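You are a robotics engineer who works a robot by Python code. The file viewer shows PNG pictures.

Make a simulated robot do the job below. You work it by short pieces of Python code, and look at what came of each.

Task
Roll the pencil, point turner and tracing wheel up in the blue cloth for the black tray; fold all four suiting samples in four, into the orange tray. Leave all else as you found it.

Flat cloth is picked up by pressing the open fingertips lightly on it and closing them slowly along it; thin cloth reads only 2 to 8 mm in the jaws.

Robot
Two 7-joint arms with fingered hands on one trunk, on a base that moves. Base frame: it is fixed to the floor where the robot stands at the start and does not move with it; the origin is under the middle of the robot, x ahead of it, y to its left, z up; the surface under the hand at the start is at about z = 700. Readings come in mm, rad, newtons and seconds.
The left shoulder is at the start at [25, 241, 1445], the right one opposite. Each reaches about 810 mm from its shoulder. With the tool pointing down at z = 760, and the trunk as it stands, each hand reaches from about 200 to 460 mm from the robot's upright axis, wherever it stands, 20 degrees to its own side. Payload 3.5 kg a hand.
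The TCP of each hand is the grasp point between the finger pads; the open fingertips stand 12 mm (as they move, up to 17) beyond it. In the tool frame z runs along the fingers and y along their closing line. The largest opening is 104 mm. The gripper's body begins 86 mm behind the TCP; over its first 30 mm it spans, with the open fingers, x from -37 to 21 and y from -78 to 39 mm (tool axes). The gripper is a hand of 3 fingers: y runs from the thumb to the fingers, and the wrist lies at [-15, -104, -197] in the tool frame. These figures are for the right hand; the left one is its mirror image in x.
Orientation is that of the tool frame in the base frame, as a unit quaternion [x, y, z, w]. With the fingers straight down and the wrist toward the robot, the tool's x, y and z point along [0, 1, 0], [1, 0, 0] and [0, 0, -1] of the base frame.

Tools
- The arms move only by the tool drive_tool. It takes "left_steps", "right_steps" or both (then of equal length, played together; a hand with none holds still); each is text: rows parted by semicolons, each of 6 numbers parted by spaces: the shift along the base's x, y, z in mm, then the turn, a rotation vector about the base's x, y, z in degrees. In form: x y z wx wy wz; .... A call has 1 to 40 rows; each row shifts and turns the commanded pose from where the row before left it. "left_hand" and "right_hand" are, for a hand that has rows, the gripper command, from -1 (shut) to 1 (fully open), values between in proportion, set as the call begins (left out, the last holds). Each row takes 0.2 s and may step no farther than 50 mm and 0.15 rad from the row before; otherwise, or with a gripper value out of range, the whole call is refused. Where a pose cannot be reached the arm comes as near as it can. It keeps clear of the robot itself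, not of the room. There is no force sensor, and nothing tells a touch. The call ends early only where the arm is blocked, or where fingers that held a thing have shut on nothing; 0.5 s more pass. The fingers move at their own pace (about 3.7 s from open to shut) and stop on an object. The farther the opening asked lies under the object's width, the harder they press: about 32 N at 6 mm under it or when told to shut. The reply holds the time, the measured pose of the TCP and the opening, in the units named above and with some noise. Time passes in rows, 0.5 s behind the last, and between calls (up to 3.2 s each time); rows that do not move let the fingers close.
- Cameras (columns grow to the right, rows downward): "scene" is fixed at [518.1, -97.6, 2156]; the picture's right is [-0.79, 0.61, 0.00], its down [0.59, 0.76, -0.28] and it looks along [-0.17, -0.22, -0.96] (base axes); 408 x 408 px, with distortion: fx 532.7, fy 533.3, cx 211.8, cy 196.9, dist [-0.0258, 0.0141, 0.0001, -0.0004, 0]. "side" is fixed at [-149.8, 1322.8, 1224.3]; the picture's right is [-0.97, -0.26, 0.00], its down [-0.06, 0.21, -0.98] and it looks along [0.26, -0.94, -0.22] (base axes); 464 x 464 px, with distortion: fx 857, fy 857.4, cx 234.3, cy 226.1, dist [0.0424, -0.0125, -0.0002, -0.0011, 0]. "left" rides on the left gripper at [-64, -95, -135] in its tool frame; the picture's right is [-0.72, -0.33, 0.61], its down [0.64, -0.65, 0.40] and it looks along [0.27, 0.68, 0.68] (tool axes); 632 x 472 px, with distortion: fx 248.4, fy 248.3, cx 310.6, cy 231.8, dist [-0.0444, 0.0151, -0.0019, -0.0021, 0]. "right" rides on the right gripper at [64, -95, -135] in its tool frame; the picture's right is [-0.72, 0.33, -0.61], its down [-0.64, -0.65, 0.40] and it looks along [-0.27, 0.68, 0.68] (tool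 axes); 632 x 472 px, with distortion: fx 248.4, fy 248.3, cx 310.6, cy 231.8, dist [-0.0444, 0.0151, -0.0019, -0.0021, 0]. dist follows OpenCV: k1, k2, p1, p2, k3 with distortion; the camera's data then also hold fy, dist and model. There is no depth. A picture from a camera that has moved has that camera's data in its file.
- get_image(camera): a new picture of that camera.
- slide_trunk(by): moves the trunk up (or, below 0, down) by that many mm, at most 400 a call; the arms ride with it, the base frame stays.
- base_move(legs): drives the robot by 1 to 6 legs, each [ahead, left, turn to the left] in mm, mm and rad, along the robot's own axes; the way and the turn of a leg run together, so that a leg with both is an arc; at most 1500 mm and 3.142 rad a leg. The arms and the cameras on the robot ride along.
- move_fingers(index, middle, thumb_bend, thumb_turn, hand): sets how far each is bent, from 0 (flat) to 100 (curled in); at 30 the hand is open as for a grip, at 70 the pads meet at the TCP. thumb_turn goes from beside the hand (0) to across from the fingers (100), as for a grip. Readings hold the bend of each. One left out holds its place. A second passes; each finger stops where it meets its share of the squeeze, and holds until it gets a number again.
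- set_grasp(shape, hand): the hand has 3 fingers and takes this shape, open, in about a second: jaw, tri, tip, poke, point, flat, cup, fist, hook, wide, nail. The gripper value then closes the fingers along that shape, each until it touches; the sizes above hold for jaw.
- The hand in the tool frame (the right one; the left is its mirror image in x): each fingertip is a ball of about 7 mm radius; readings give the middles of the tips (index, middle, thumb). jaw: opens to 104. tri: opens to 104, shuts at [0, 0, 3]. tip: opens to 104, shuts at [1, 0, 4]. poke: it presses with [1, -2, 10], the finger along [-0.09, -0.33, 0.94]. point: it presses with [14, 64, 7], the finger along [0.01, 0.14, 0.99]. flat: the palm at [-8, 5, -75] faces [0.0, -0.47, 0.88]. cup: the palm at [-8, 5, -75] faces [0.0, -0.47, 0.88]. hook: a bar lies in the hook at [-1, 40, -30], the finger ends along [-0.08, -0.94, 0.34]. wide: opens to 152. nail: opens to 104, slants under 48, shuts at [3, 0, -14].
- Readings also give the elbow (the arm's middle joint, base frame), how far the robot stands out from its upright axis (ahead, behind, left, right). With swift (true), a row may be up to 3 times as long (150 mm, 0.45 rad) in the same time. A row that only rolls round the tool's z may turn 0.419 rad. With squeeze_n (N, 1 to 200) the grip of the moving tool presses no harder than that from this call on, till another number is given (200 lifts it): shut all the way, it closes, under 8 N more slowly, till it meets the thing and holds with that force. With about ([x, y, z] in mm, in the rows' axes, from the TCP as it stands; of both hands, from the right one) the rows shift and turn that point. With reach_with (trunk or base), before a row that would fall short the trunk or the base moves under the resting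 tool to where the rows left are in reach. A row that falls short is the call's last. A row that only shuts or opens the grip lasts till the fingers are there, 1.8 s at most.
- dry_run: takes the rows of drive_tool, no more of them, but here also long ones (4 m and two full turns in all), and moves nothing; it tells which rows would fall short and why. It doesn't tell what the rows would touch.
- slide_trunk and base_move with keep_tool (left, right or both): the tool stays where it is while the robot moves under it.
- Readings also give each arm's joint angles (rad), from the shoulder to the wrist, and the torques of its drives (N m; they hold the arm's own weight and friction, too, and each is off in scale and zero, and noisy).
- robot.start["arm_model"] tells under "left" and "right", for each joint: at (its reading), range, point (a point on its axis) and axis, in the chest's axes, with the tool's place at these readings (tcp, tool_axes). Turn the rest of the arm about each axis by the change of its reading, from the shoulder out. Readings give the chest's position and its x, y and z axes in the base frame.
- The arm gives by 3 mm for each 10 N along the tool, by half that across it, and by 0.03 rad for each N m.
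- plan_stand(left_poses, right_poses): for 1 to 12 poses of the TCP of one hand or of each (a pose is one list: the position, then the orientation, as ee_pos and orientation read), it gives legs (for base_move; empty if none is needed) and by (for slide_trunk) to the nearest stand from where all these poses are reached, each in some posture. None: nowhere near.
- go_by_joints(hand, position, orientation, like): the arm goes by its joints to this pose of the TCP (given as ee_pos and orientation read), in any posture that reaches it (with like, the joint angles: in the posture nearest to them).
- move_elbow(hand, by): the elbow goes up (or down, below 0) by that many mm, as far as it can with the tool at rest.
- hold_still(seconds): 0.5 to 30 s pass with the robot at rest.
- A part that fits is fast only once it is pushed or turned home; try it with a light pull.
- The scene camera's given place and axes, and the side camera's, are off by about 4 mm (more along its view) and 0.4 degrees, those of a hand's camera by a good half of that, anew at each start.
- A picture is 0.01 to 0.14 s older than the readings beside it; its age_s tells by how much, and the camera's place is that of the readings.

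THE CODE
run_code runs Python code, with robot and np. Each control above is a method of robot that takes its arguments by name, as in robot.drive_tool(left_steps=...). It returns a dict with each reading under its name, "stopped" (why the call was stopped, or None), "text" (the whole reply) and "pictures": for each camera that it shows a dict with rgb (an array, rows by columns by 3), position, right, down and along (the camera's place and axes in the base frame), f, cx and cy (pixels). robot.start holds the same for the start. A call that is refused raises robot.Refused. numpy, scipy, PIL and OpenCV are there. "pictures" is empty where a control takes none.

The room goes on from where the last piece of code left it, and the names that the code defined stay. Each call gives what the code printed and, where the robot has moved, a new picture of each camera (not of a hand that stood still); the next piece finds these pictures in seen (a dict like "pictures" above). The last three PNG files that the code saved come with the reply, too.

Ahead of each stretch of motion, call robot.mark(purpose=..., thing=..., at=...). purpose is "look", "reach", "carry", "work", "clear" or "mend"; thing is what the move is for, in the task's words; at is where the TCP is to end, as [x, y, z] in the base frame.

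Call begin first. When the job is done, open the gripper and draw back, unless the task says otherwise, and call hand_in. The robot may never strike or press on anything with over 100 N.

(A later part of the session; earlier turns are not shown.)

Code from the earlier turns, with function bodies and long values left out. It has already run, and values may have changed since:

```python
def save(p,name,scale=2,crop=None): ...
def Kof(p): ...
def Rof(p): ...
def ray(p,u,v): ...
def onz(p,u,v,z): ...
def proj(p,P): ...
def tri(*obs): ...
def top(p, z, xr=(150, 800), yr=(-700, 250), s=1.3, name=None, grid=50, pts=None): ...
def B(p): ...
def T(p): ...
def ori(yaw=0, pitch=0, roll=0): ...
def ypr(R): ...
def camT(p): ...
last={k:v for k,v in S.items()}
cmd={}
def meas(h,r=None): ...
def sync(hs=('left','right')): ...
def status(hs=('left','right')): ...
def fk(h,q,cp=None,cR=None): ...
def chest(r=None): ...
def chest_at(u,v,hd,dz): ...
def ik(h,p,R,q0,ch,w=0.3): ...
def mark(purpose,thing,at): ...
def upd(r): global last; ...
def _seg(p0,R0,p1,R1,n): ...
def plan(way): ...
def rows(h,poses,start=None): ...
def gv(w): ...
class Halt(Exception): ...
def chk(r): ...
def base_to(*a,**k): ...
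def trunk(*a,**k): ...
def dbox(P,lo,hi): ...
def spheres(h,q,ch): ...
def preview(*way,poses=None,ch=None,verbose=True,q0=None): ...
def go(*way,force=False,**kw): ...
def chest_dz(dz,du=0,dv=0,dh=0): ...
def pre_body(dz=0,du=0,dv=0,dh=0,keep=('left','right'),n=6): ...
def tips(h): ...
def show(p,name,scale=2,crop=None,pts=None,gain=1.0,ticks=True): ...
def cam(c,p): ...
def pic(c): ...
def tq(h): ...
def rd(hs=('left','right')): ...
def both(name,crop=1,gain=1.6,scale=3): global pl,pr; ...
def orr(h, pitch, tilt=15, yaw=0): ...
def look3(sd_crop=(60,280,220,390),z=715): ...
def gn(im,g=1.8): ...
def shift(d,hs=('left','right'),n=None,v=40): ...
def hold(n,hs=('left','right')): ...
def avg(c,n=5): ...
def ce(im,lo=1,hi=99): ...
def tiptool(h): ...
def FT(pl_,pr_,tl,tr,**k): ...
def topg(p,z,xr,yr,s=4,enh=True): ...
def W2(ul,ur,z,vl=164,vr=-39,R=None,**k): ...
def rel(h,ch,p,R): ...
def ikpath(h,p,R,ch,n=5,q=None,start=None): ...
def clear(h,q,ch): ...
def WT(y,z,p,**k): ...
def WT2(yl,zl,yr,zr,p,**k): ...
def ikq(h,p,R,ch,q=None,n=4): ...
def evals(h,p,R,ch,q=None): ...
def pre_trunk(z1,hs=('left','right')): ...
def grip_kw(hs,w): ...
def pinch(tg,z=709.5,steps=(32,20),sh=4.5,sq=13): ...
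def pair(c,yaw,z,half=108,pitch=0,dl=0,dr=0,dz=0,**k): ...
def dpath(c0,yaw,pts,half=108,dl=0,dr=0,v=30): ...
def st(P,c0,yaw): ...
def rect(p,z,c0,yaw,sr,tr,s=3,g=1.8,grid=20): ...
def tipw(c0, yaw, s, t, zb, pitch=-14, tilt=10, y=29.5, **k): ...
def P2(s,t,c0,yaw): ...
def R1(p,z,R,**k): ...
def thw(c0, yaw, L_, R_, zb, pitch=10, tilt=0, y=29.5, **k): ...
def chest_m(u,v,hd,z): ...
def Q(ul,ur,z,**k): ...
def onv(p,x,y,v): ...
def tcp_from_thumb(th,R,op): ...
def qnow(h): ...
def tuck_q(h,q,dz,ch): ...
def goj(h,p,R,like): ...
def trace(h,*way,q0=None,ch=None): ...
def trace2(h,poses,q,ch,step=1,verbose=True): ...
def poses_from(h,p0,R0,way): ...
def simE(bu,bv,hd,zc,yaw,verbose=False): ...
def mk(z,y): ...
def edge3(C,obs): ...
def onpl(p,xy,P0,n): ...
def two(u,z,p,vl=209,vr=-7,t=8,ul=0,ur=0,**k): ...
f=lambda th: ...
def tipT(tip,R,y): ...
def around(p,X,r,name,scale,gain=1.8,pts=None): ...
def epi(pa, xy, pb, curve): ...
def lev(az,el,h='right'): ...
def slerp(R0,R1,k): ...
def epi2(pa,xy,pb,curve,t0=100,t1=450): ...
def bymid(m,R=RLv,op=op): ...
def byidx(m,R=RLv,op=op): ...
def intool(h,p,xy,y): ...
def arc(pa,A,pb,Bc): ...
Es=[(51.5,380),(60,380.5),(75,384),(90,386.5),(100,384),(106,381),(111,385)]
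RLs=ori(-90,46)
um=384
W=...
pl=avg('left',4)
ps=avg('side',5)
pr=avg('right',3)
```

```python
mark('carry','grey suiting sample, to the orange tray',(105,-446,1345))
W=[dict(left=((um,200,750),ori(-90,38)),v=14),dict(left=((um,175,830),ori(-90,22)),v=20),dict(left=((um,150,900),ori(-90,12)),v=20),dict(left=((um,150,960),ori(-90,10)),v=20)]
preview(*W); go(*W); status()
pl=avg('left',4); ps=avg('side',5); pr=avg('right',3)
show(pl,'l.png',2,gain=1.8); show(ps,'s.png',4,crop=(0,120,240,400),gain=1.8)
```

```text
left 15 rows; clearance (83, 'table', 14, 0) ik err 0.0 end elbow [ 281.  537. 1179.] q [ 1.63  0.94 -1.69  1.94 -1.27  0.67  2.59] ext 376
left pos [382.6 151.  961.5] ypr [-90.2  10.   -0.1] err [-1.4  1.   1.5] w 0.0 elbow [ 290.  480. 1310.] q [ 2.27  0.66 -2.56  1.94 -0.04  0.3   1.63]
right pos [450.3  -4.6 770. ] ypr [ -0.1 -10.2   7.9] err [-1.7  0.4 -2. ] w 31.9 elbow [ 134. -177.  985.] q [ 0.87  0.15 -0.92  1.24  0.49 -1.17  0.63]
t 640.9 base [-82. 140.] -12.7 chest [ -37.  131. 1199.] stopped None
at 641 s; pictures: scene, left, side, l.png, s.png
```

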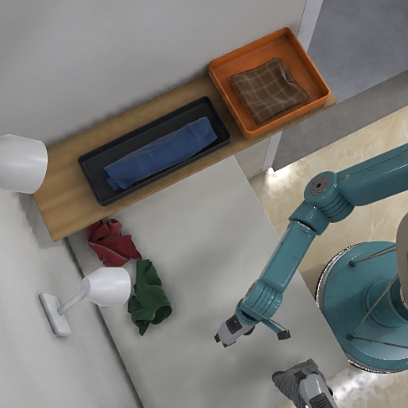

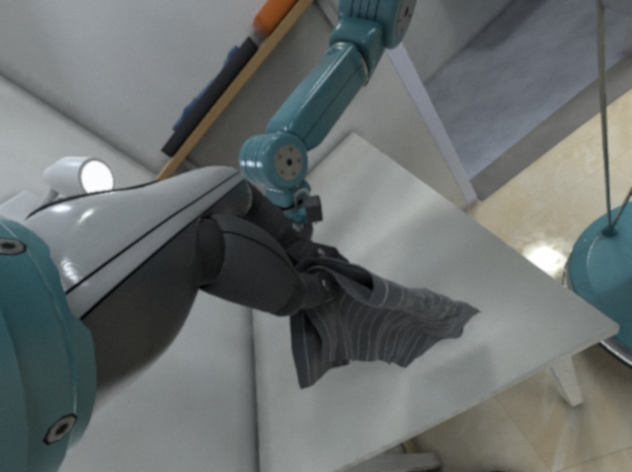

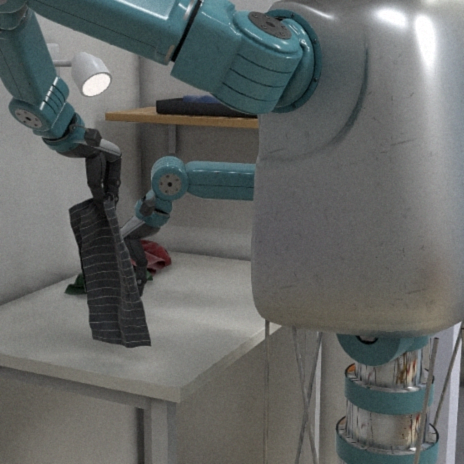

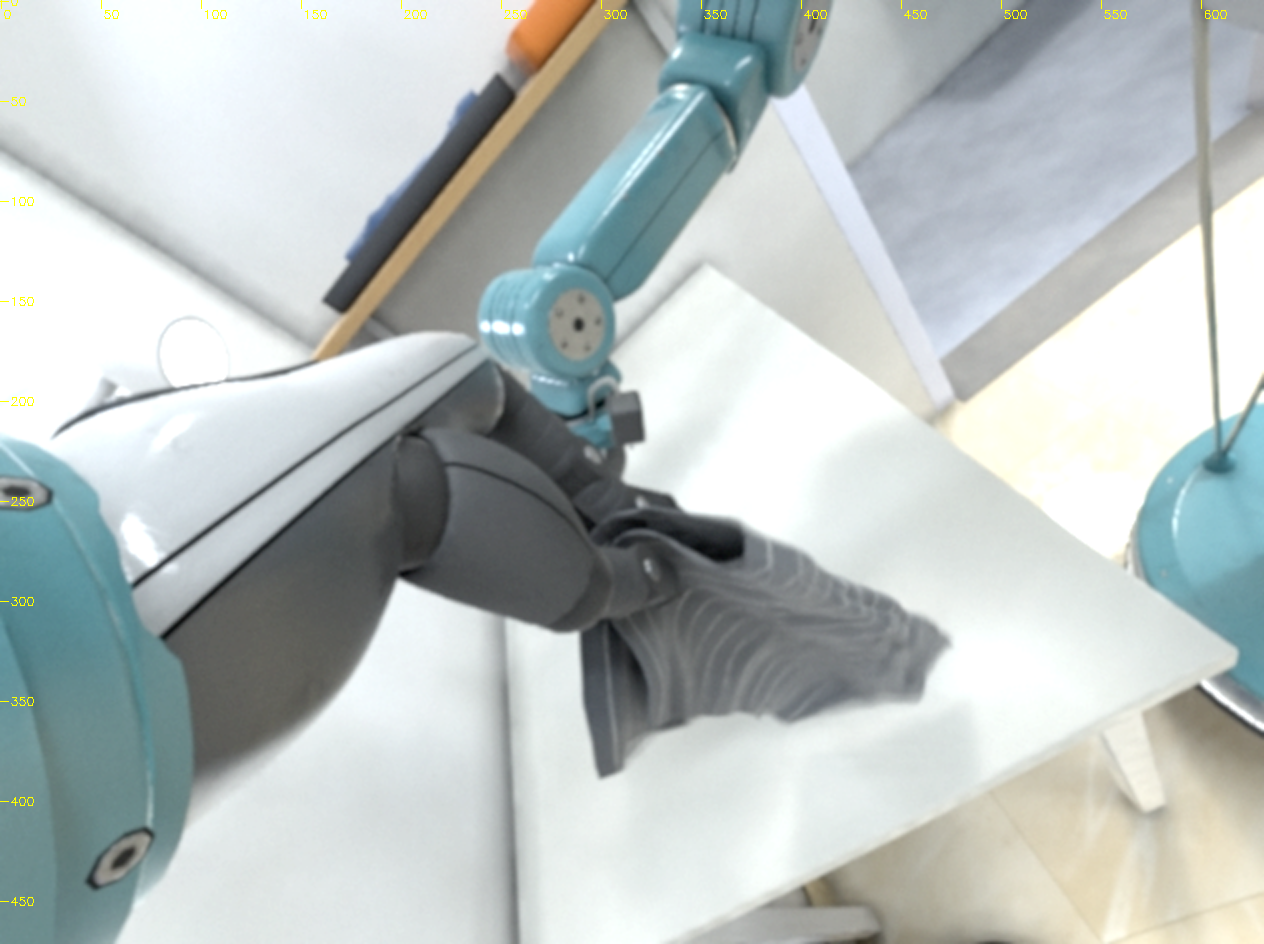

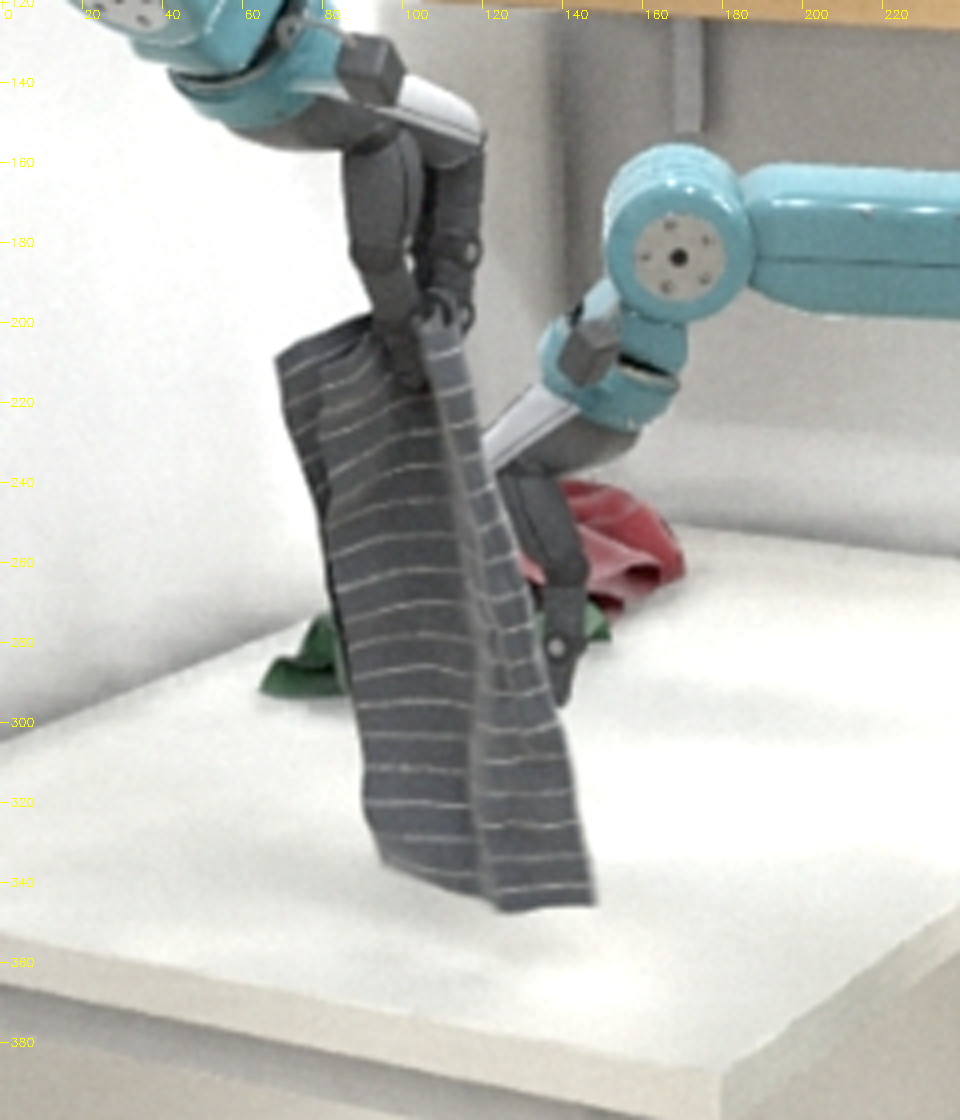

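```python
pre_trunk(1500)
ch=chest_m(-82,140,-12.7,1500)
q=qnow('left'); p0,R0=cmd['left']; p0=p0+[0,0,300]
for (p1,R1) in [((372,150,1310),ori(-92,-2)),((361,150,1348),ori(-105,12))]:
    for p,R in _seg(p0,R0,np.array(p1,float),R1,5):
        q,e,pts=ik('left',p,R,q,ch); print(p.round(),pts[3].round(),q.round(2))
    p0,R0=np.array(p1,float),R1
ch2=chest_m(-20,-20,-80,1500)
for (u,z,pt,yw,v) in [(105,1335,12,-186,-446),(148,1254,16,-185,-448),(240,1190,10,-180,-448),(185,1160,-10,-180,-448),(132,1110,-30,-180,-448)]:
    q,e,pts=ik('left',np.array([u,v,z],float),ori(yw,pt),q,ch2); print(e,pts[3].round(),q.round(2),clear('left',q,ch2))
q=qnow('right'); p0,R0=cmd['right']; p0=p0+[0,0,300]
for p,R in _seg(p0,R0,np.array((135,-160,1110.)),ori(45,5),10):
    q,e,pts=ik('right',p,R,q,ch); print(p.round(),pts[3].round(),q.round(2),clear('right',q,ch))
```

```text
left (1249, (303, 'wall', 11), [282.0, 474.0, 1359.0]) (1500, (303, 'wall', 11), [263.0, 462.0, 1607.0])
right (1249, (110, 'shelf', 5), [132.0, -170.0, 1043.0]) (1500, (133, 'lamp', 14), [124.0, -149.0, 1315.0])
[ 382.  150. 1270.] [ 260.  458. 1617.] [ 2.12  0.55 -2.55  1.76 -0.01  0.42  1.65]
[ 379.  150. 1280.] [ 257.  459. 1622.] [ 2.14  0.56 -2.51  1.76 -0.18  0.44  1.83]
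[ 377.  150. 1290.] [ 255.  459. 1627.] [ 2.15  0.56 -2.47  1.77 -0.34  0.48  2.  ]
[ 374.  150. 1300.] [ 253.  458. 1631.] [ 2.16  0.56 -2.43  1.76 -0.46  0.53  2.14]
[ 372.  150. 1310.] [ 252.  456. 1634.] [ 2.18  0.55 -2.4   1.76 -0.56  0.58  2.24]
[ 370.  150. 1318.] [ 251.  466. 1629.] [ 2.16  0.59 -2.37  1.75 -0.5   0.62  2.14]
[ 368.  150. 1325.] [ 250.  475. 1624.] [ 2.15  0.62 -2.35  1.75 -0.44  0.65  2.04]
[ 365.  150. 1333.] [ 250.  482. 1619.] [ 2.14  0.65 -2.32  1.73 -0.38  0.69  1.95]
[ 363.  150. 1340.] [ 249.  488. 1614.] [ 2.12  0.68 -2.3   1.72 -0.33  0.73  1.86]
[ 361.  150. 1348.] [ 249.  493. 1610.] [ 2.11  0.7  -2.28  1.7  -0.27  0.78  1.78]
3.006490377592677e-05 [ 389. -244. 1572.] [ 1.88  0.5  -2.05  1.44 -0.36  0.98  1.72] (19, 'rwall', 11)
2.9698772722233265e-05 [ 409. -240. 1518.] [ 1.69  0.58 -2.07  1.36 -0.32  0.98  1.49] (18, 'rwall', 11)
3.293948768078614e-05 [ 434. -218. 1490.] [ 1.59  0.69 -2.09  1.25 -0.43  1.01  1.41] (32, 'rwall', 11)
5.912334347495878e-05 [ 388. -255. 1503.] [ 1.64  0.49 -2.12  1.41 -0.91  0.82  1.96] (32, 'rwall', 11)
7.271314594874475e-05 [ 294. -296. 1479.] [ 1.55  0.15 -2.16  1.28 -1.31  0.91  2.43] (32, 'rwall', 11)
[ 420.  -20. 1076.] [  97. -190. 1298.] [ 0.78  0.22 -0.96  1.22  0.6  -1.09  0.52] (148, 'lamp', 14)
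[ 389.  -36. 1080.] [  70. -224. 1291.] [ 0.71  0.35 -0.97  1.42  0.63 -1.09  0.5 ] (161, 'otray', 5)
[ 357.  -52. 1083.] [  42. -255. 1289.] [ 0.65  0.48 -0.97  1.6   0.66 -1.08  0.46] (143, 'otray', 5)
[ 325.  -67. 1087.] [  12. -282. 1291.] [ 0.59  0.6  -0.96  1.74  0.69 -1.04  0.4 ] (135, 'otray', 5)
[ 294.  -82. 1091.] [ -18. -306. 1298.] [ 0.52  0.71 -0.93  1.87  0.73 -0.99  0.33] (139, 'otray', 5)
[ 262.  -98. 1095.] [ -49. -327. 1309.] [ 0.44  0.83 -0.9   1.97  0.78 -0.93  0.25] (153, 'rwall', 5)
[ 230. -114. 1099.] [ -80. -347. 1327.] [ 0.36  0.96 -0.87  2.06  0.84 -0.84  0.15] (133, 'rwall', 5)
[ 198. -129. 1102.] [-108. -365. 1353.] [ 0.27  1.09 -0.84  2.14  0.91 -0.73  0.05] (115, 'rwall', 5)
[ 167. -144. 1106.] [-131. -381. 1388.] [ 0.2   1.24 -0.85  2.19  0.99 -0.59 -0.08] (99, 'rwall', 5)
[ 135. -160. 1110.] [-147. -392. 1428.] [ 0.13  1.39 -0.87  2.23  1.12 -0.42 -0.25] (88, 'rwall', 5)
at 641 s; pictures: none, as the robot has not moved
```

```python
trunk(300)
W=[dict(left=((372,150,1305),ori(-98,12)),right=((290,-85,1092),ori(22,0)),v=45),dict(left=((361,150,1350),ori(-105,15)),right=((135,-160,1110),ori(45,5)),v=40)]
preview(*W); go(*W); status()
```

```text
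left 10 rows; clearance (287, 'wall', 11, 9) ik err 0.0 end elbow [ 244.  487. 1620.] q [ 2.16  0.66 -2.39  1.68 -0.07  0.77  1.6 ] ext 431
right 10 rows; clearance (116, 'rwall', 5, 9) ik err 0.0 end elbow [-187. -364. 1374.] q [-0.29  1.18 -0.29  2.21  1.2  -0.67 -0.47] ext 312
left pos [ 360.6  150.6 1349.8] ypr [-104.8   14.8   -0.3] err [-0.4  0.6 -0.2] w 0.0 elbow [ 248.  501. 1598.] q [ 2.06  0.72 -2.24  1.68 -0.26  0.79  1.75]
right pos [ 134.9 -160.3 1111.4] ypr [44.9  5.2 -0.1] err [-0.1 -0.3  1.4] w 31.9 elbow [-173. -377. 1399.] q [-0.18  1.28 -0.46  2.22  1.19 -0.56 -0.4 ]
t 650.0 base [-82. 140.] -12.7 chest [ -81.  141. 1501.] stopped None
at 650 s; pictures: scene, right, left, side
```

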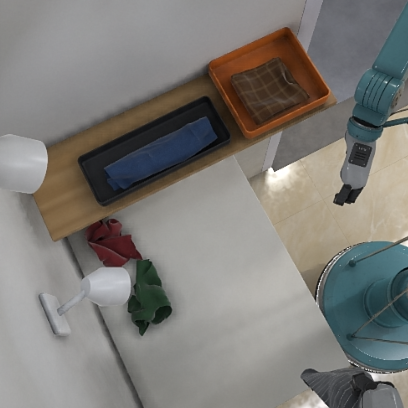

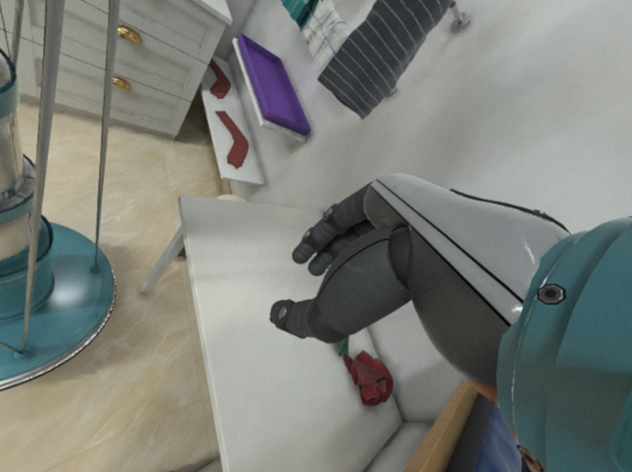

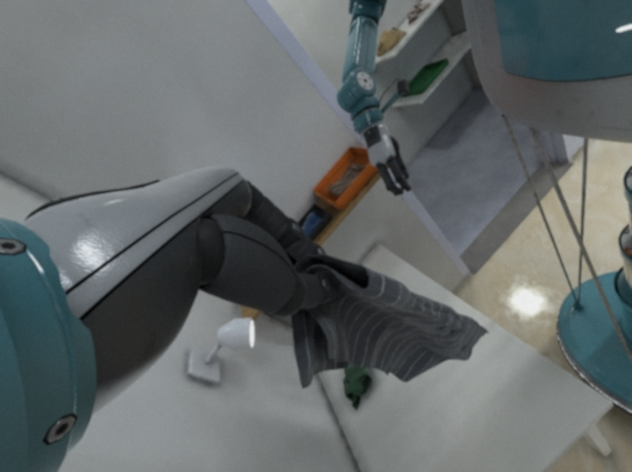

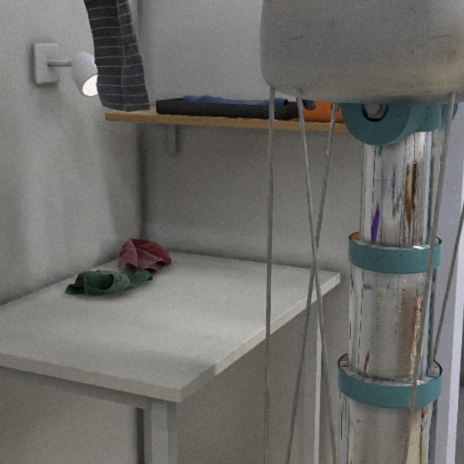

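```python
base_to(-20,-20,-80); status()
pl=avg('left',4); pr=avg('right',4); pc=avg('scene',4); ps=avg('side',3)
show(pl,'l.png',2,gain=1.5); show(pr,'r.png',2,gain=1.5); show(pc,'c.png',6,crop=(190,0,350,150),gain=1.4)
```

```text
left pos [ 153.6 -425.2 1350. ] ypr [-172.3   14.8   -0.3] err [0. 0. 0.] w 0.0 elbow [ 434. -187. 1598.] q [ 2.07  0.72 -2.24  1.67 -0.26  0.79  1.75]
right pos [-219.6 -335.2 1110.9] ypr [-22.6   5.1  -0. ] err [0. 0. 0.] w 31.9 elbow [-538. -133. 1398.] q [-0.18  1.28 -0.46  2.22  1.19 -0.56 -0.4 ]
t 654.4 base [-23. -17.] -80.5 chest [ -24.  -20. 1501.] stopped None
at 655 s; pictures: scene, right, left, side, l.png, r.png, c.png
```

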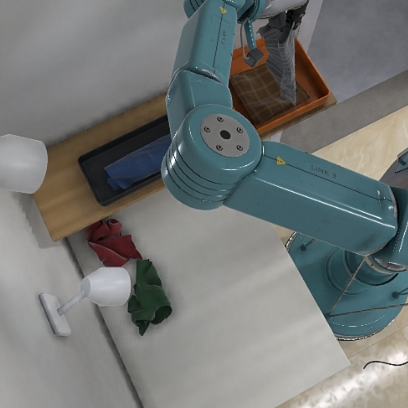

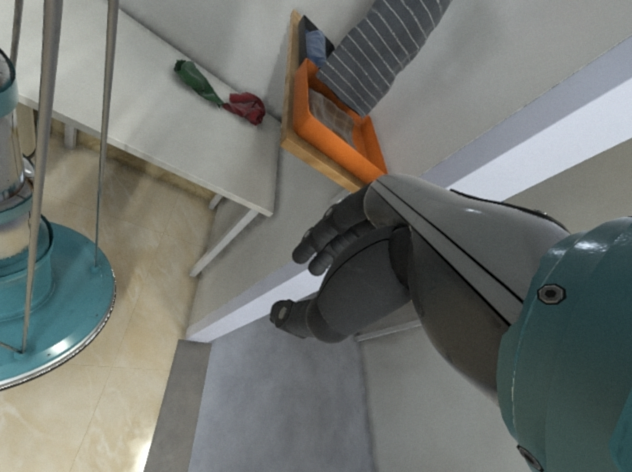

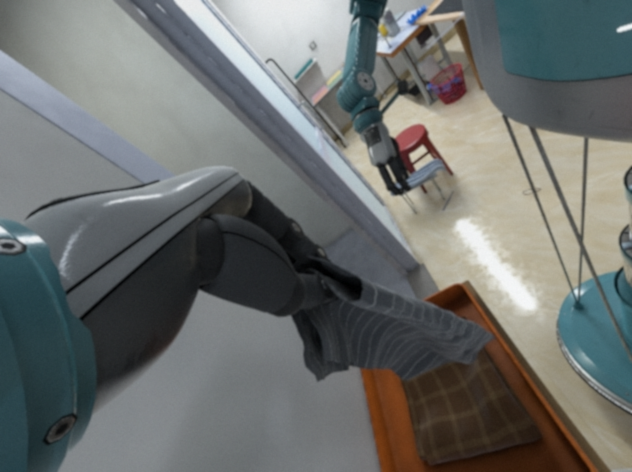

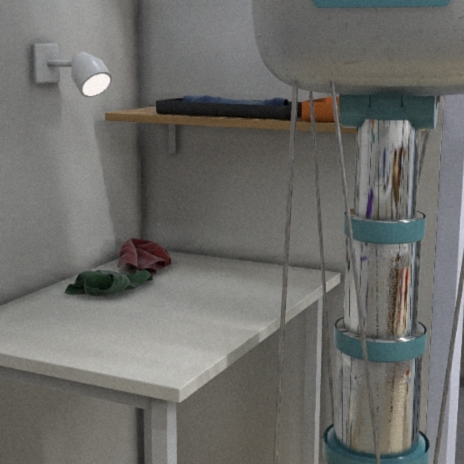

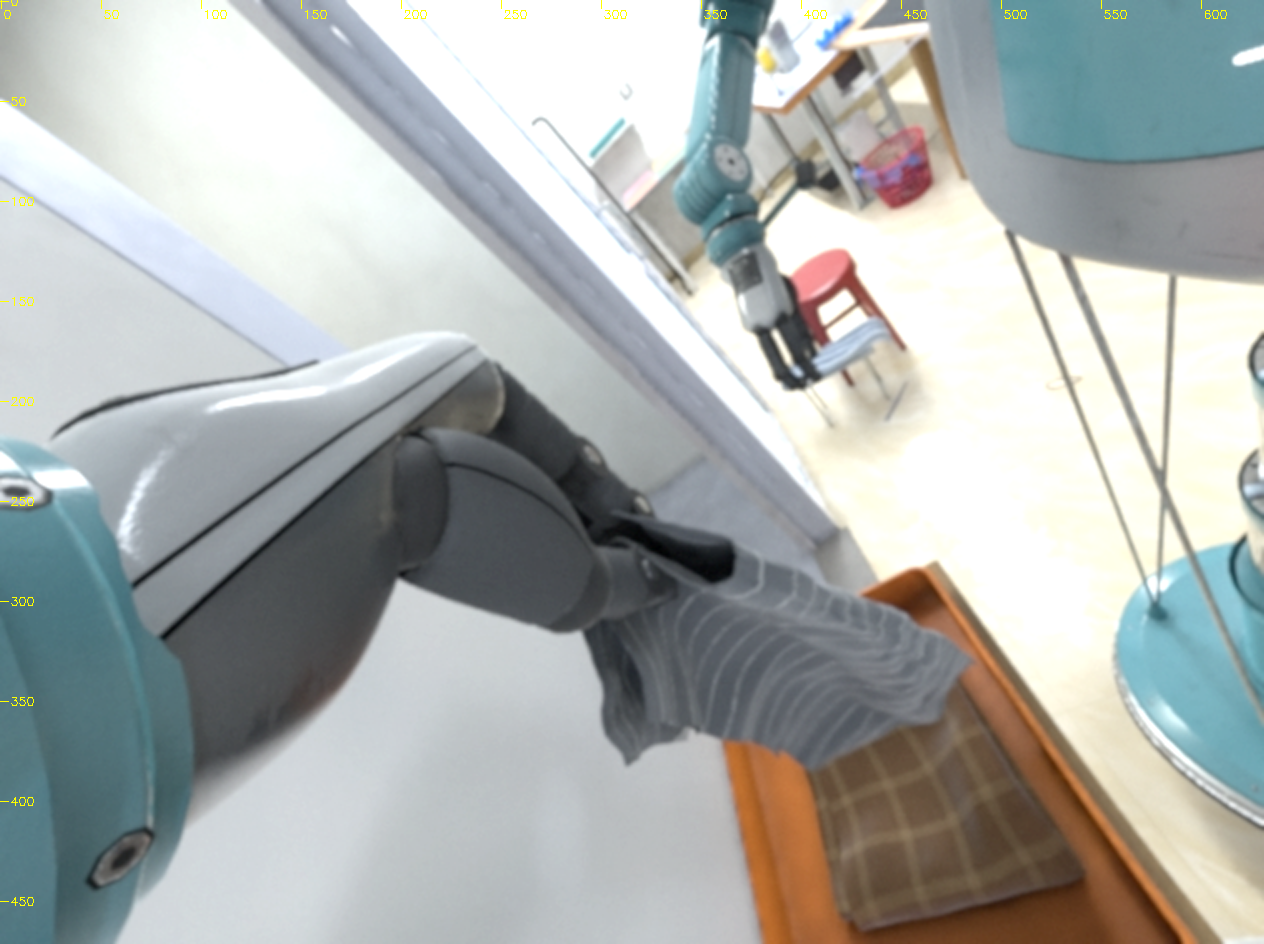

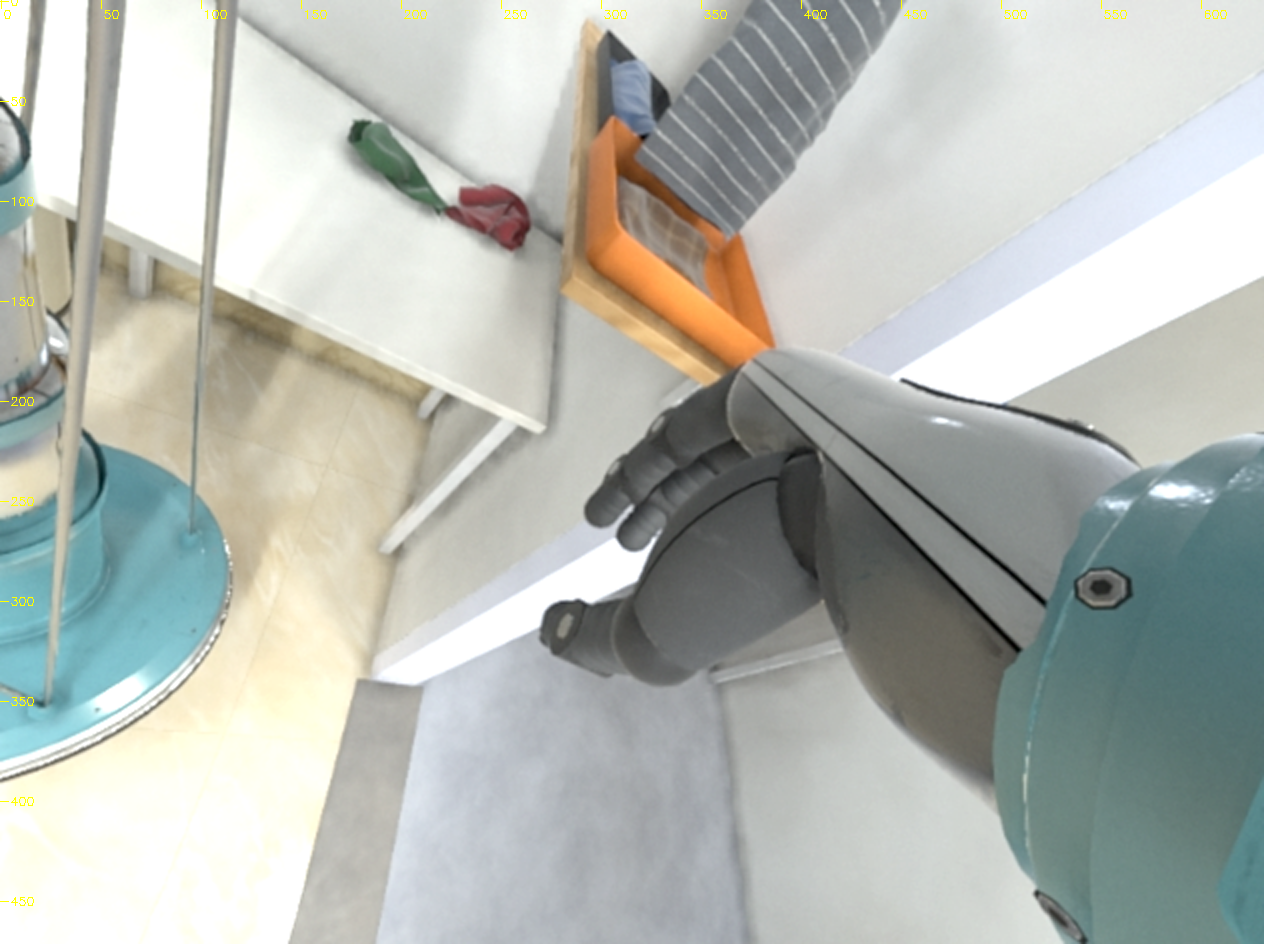

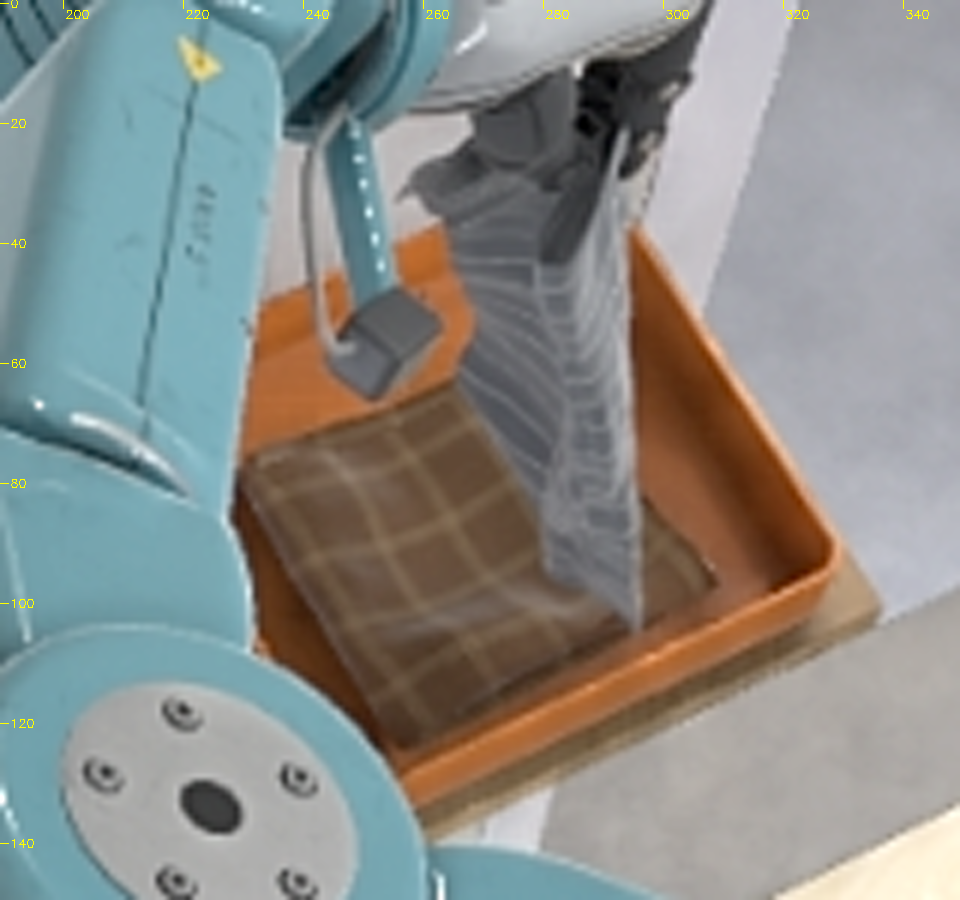

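```python
upd(robot.hold_still(seconds=1.5))
pl=avg('left',5); pr=avg('right',5); pc=avg('scene',5)
show(pl,'l.png',4,crop=(280,230,620,472),gain=1.6); show(pr,'r.png',7,crop=(270,20,430,200),gain=1.5); show(pc,'c.png',7,crop=(210,10,340,145),gain=1.4)
```

```text
at 657 s; pictures: scene, side, l.png, r.png, c.png
```

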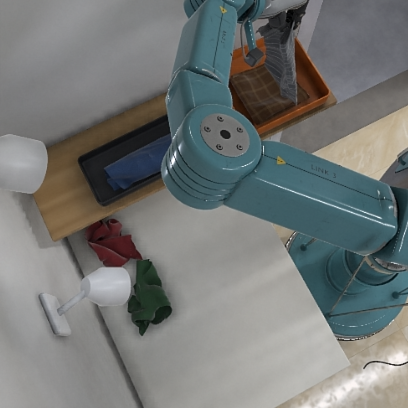

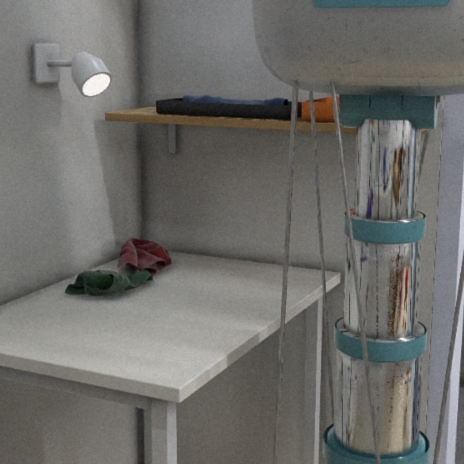

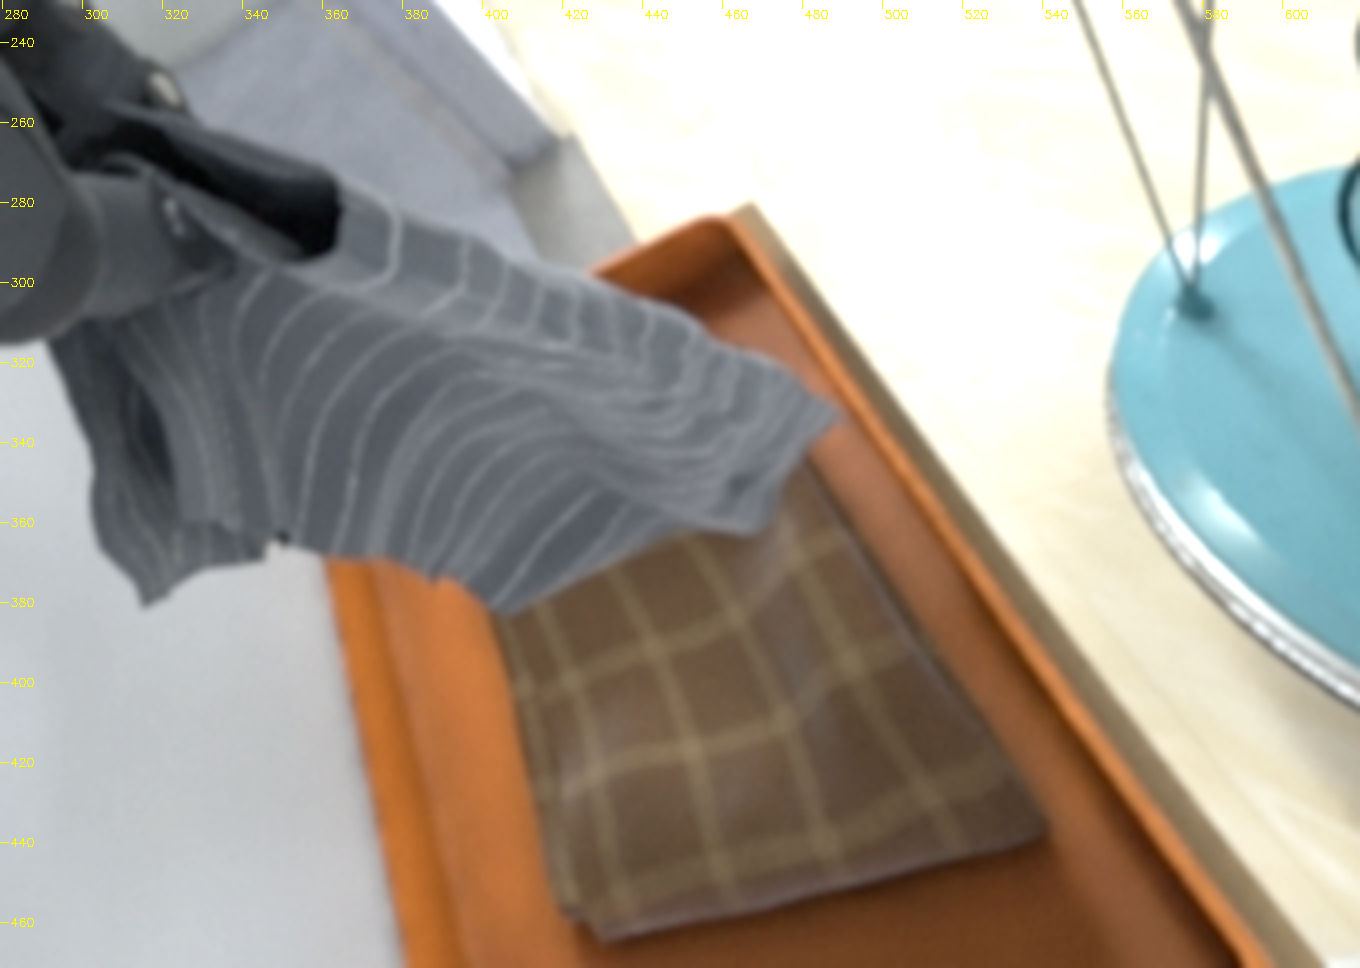

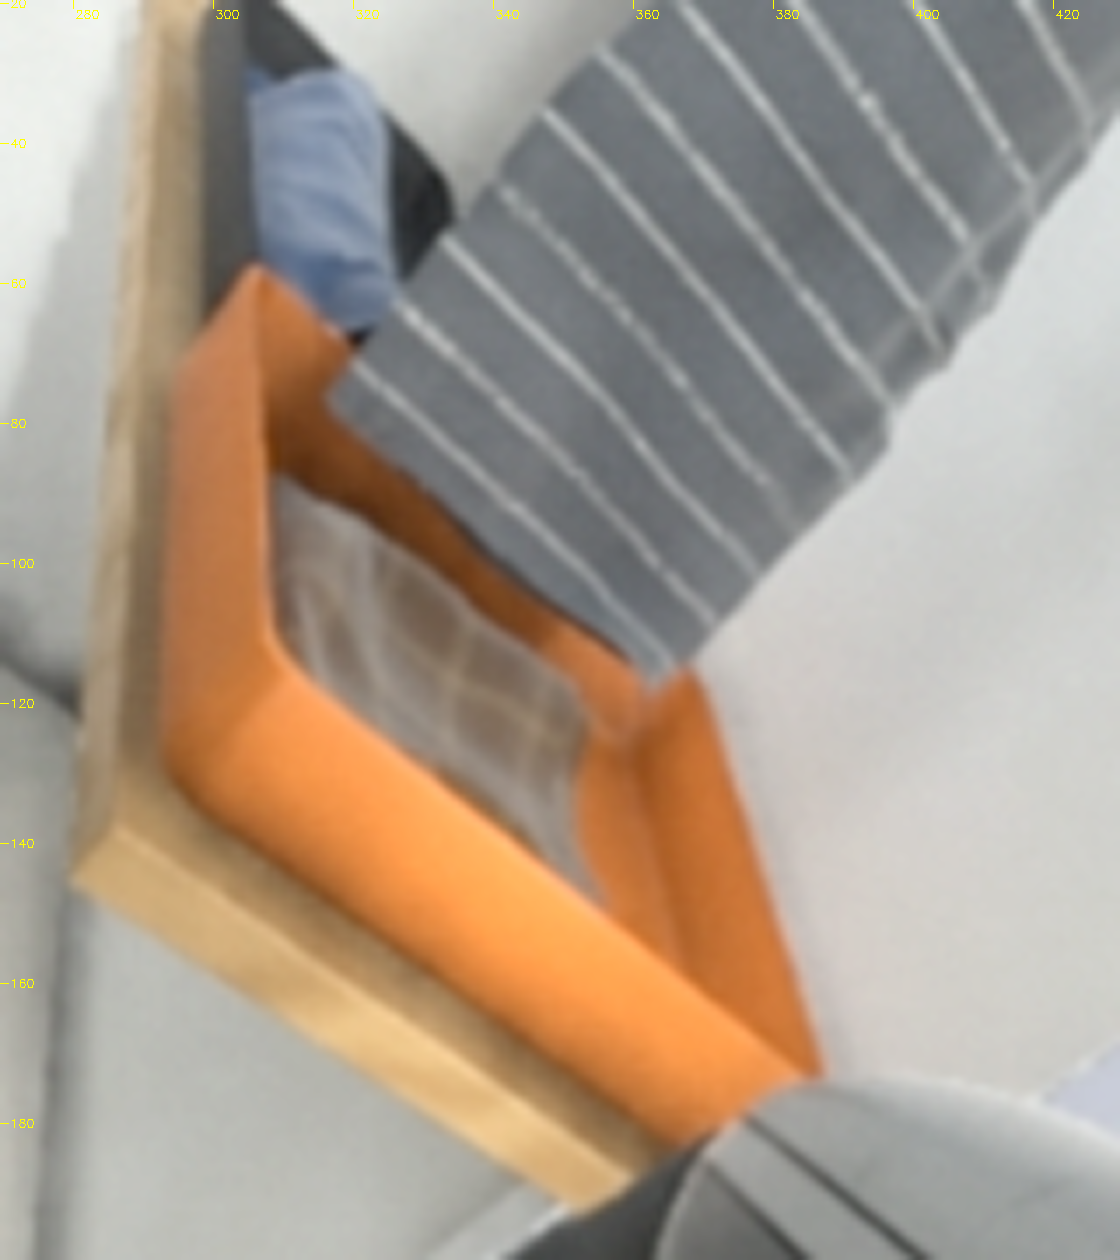

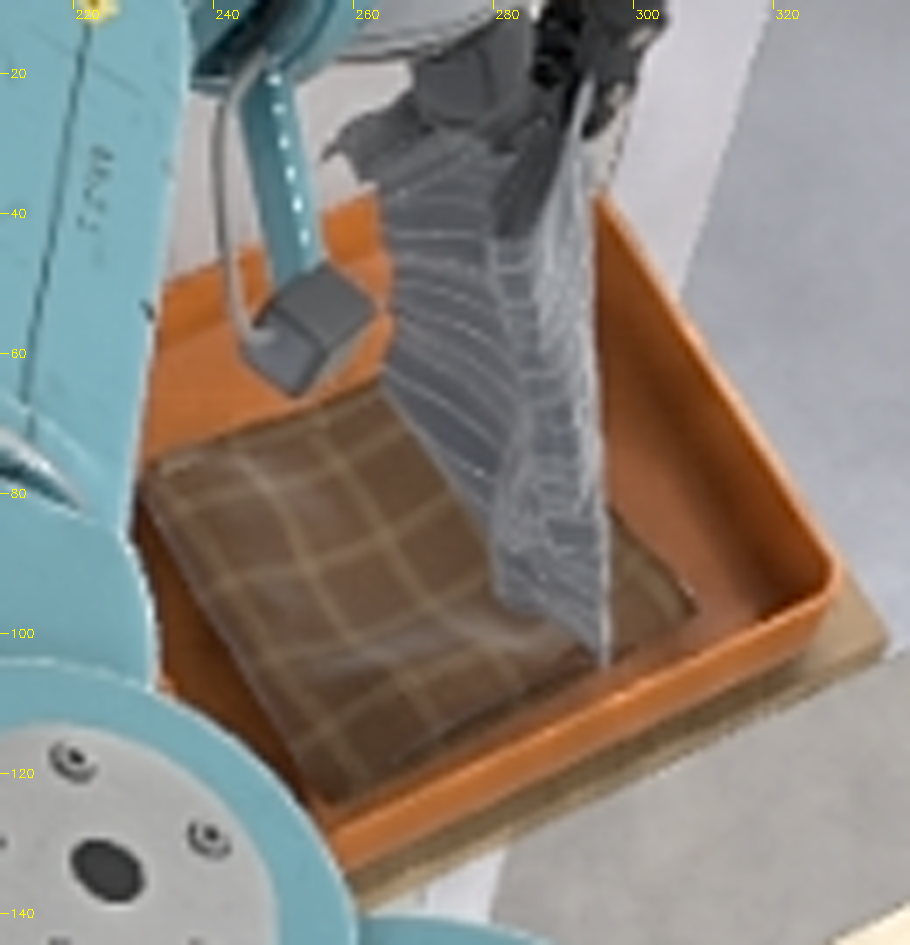

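```python
print('fold corner',tri((pl,490,334),(pr,316,76.5)),tri((pl,490,334),(pc,296,105)))
print('open corner',tri((pl,405,383),(pr,363,118)),tri((pl,405,383),(pc,264,63)))
print('mid',tri((pl,468,363),(pc,281,96)))
print('rim corner',tri((pl,459,283),(pr,308,112)),onz(pl,459,283,1100).round(),onz(pc,329,93,1100).round())
print('rim near',[onz(pl,*xy,1100).round().tolist() for xy in [(490,328),(540,397),(594,470)]],'far',[onz(pl,*xy,1100).round().tolist() for xy in [(361,370),(372,425),(381,470)]])
print('brown',tri((pl,541,437),(pr,309,87)),tri((pl,430,464),(pr,351,117)),tri((pl,541,437),(pc,258,125)),tri((pl,430,464),(pc,230,78)))
print([onz(pl,*xy,1072).round().tolist() for xy in [(480,344),(541,437),(430,464),(419,456),(403,385)]])
print([onz(pc,*xy,1072).round().tolist() for xy in [(309,96),(297,82),(258,125),(230,78),(264,63)]])
```

```text
fold corner (array([ 136.2, -365.7, 1117.5]), [2.2, 2.2]) (array([ 141.9, -362.8, 1132.9]), [1.0, 1.0])
open corner (array([ 149.2, -486. , 1114.3]), [3.8, 3.8]) (array([ 190.7, -434.5, 1232.8]), [1.4, 1.4])
mid (array([ 156.3, -399.7, 1122.3]), [1.3, 1.3])
rim corner (array([  50.8, -362.6, 1098.3]), [1.2, 1.2]) [  52. -361. 1100.] [  50. -366. 1100.]
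rim near [[124.0, -361.0, 1100.0], [199.0, -358.0, 1100.0], [248.0, -358.0, 1100.0]] far [[108.0, -550.0, 1100.0], [179.0, -551.0, 1100.0], [224.0, -551.0, 1100.0]]
brown (array([ 219.7, -388.1, 1070.5]), [8.0, 8.0]) (array([ 222.7, -504.1, 1078.2]), [5.8, 5.8]) (array([ 221.7, -378.1, 1083.3]), [2.1, 2.1]) (array([ 231.4, -483.4, 1123.8]), [3.5, 3.5])
[[126.0, -383.0, 1072.0], [222.0, -380.0, 1072.0], [224.0, -501.0, 1072.0], [215.0, -511.0, 1072.0], [138.0, -503.0, 1072.0]]
[[81.0, -390.0, 1072.0], [87.0, -433.0, 1072.0], [217.0, -381.0, 1072.0], [217.0, -511.0, 1072.0], [130.0, -509.0, 1072.0]]
at 657 s; pictures: none, as the robot has not moved
```

```python
def TL(u,z,p,yw=-180,vv=-446,**k): return dict(left=((u,vv,z),ori(yw,p)),**k)
W=[TL(135,1346,14,-176,-437,n=3),TL(116,1334,12,-179,-446,n=4),TL(113,1320,12,-179,n=3)]
preview(*W); go(*W); upd(robot.hold_still(seconds=1.0)); status(['left'])
pl=avg('left',5); pr=avg('right',5); pc=avg('scene',5)
show(pl,'l.png',4,crop=(280,230,620,472),gain=1.6); show(pr,'r.png',7,crop=(280,40,440,220),gain=1.5); show(pc,'c.png',7,crop=(210,0,340,135),gain=1.4)
```

```text
left 10 rows; clearance (36, 'rwall', 11, 6) ik err 0.0 end elbow [ 404. -230. 1558.] q [ 1.84  0.59 -2.01  1.51 -0.47  0.88  1.84] ext 461
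left pos [ 113.3 -445.7 1320.3] ypr [-179.1   12.2   -0.2] err [0.3 0.3 0.3] w 0.0 elbow [ 392. -232. 1583.] q [ 1.95  0.54 -2.18  1.51 -0.26  0.84  1.7 ]
t 660.7 base [-23. -17.] -80.5 chest [ -24.  -19. 1501.] stopped None
at 661 s; pictures: scene, left, side, l.png, r.png, c.png
```

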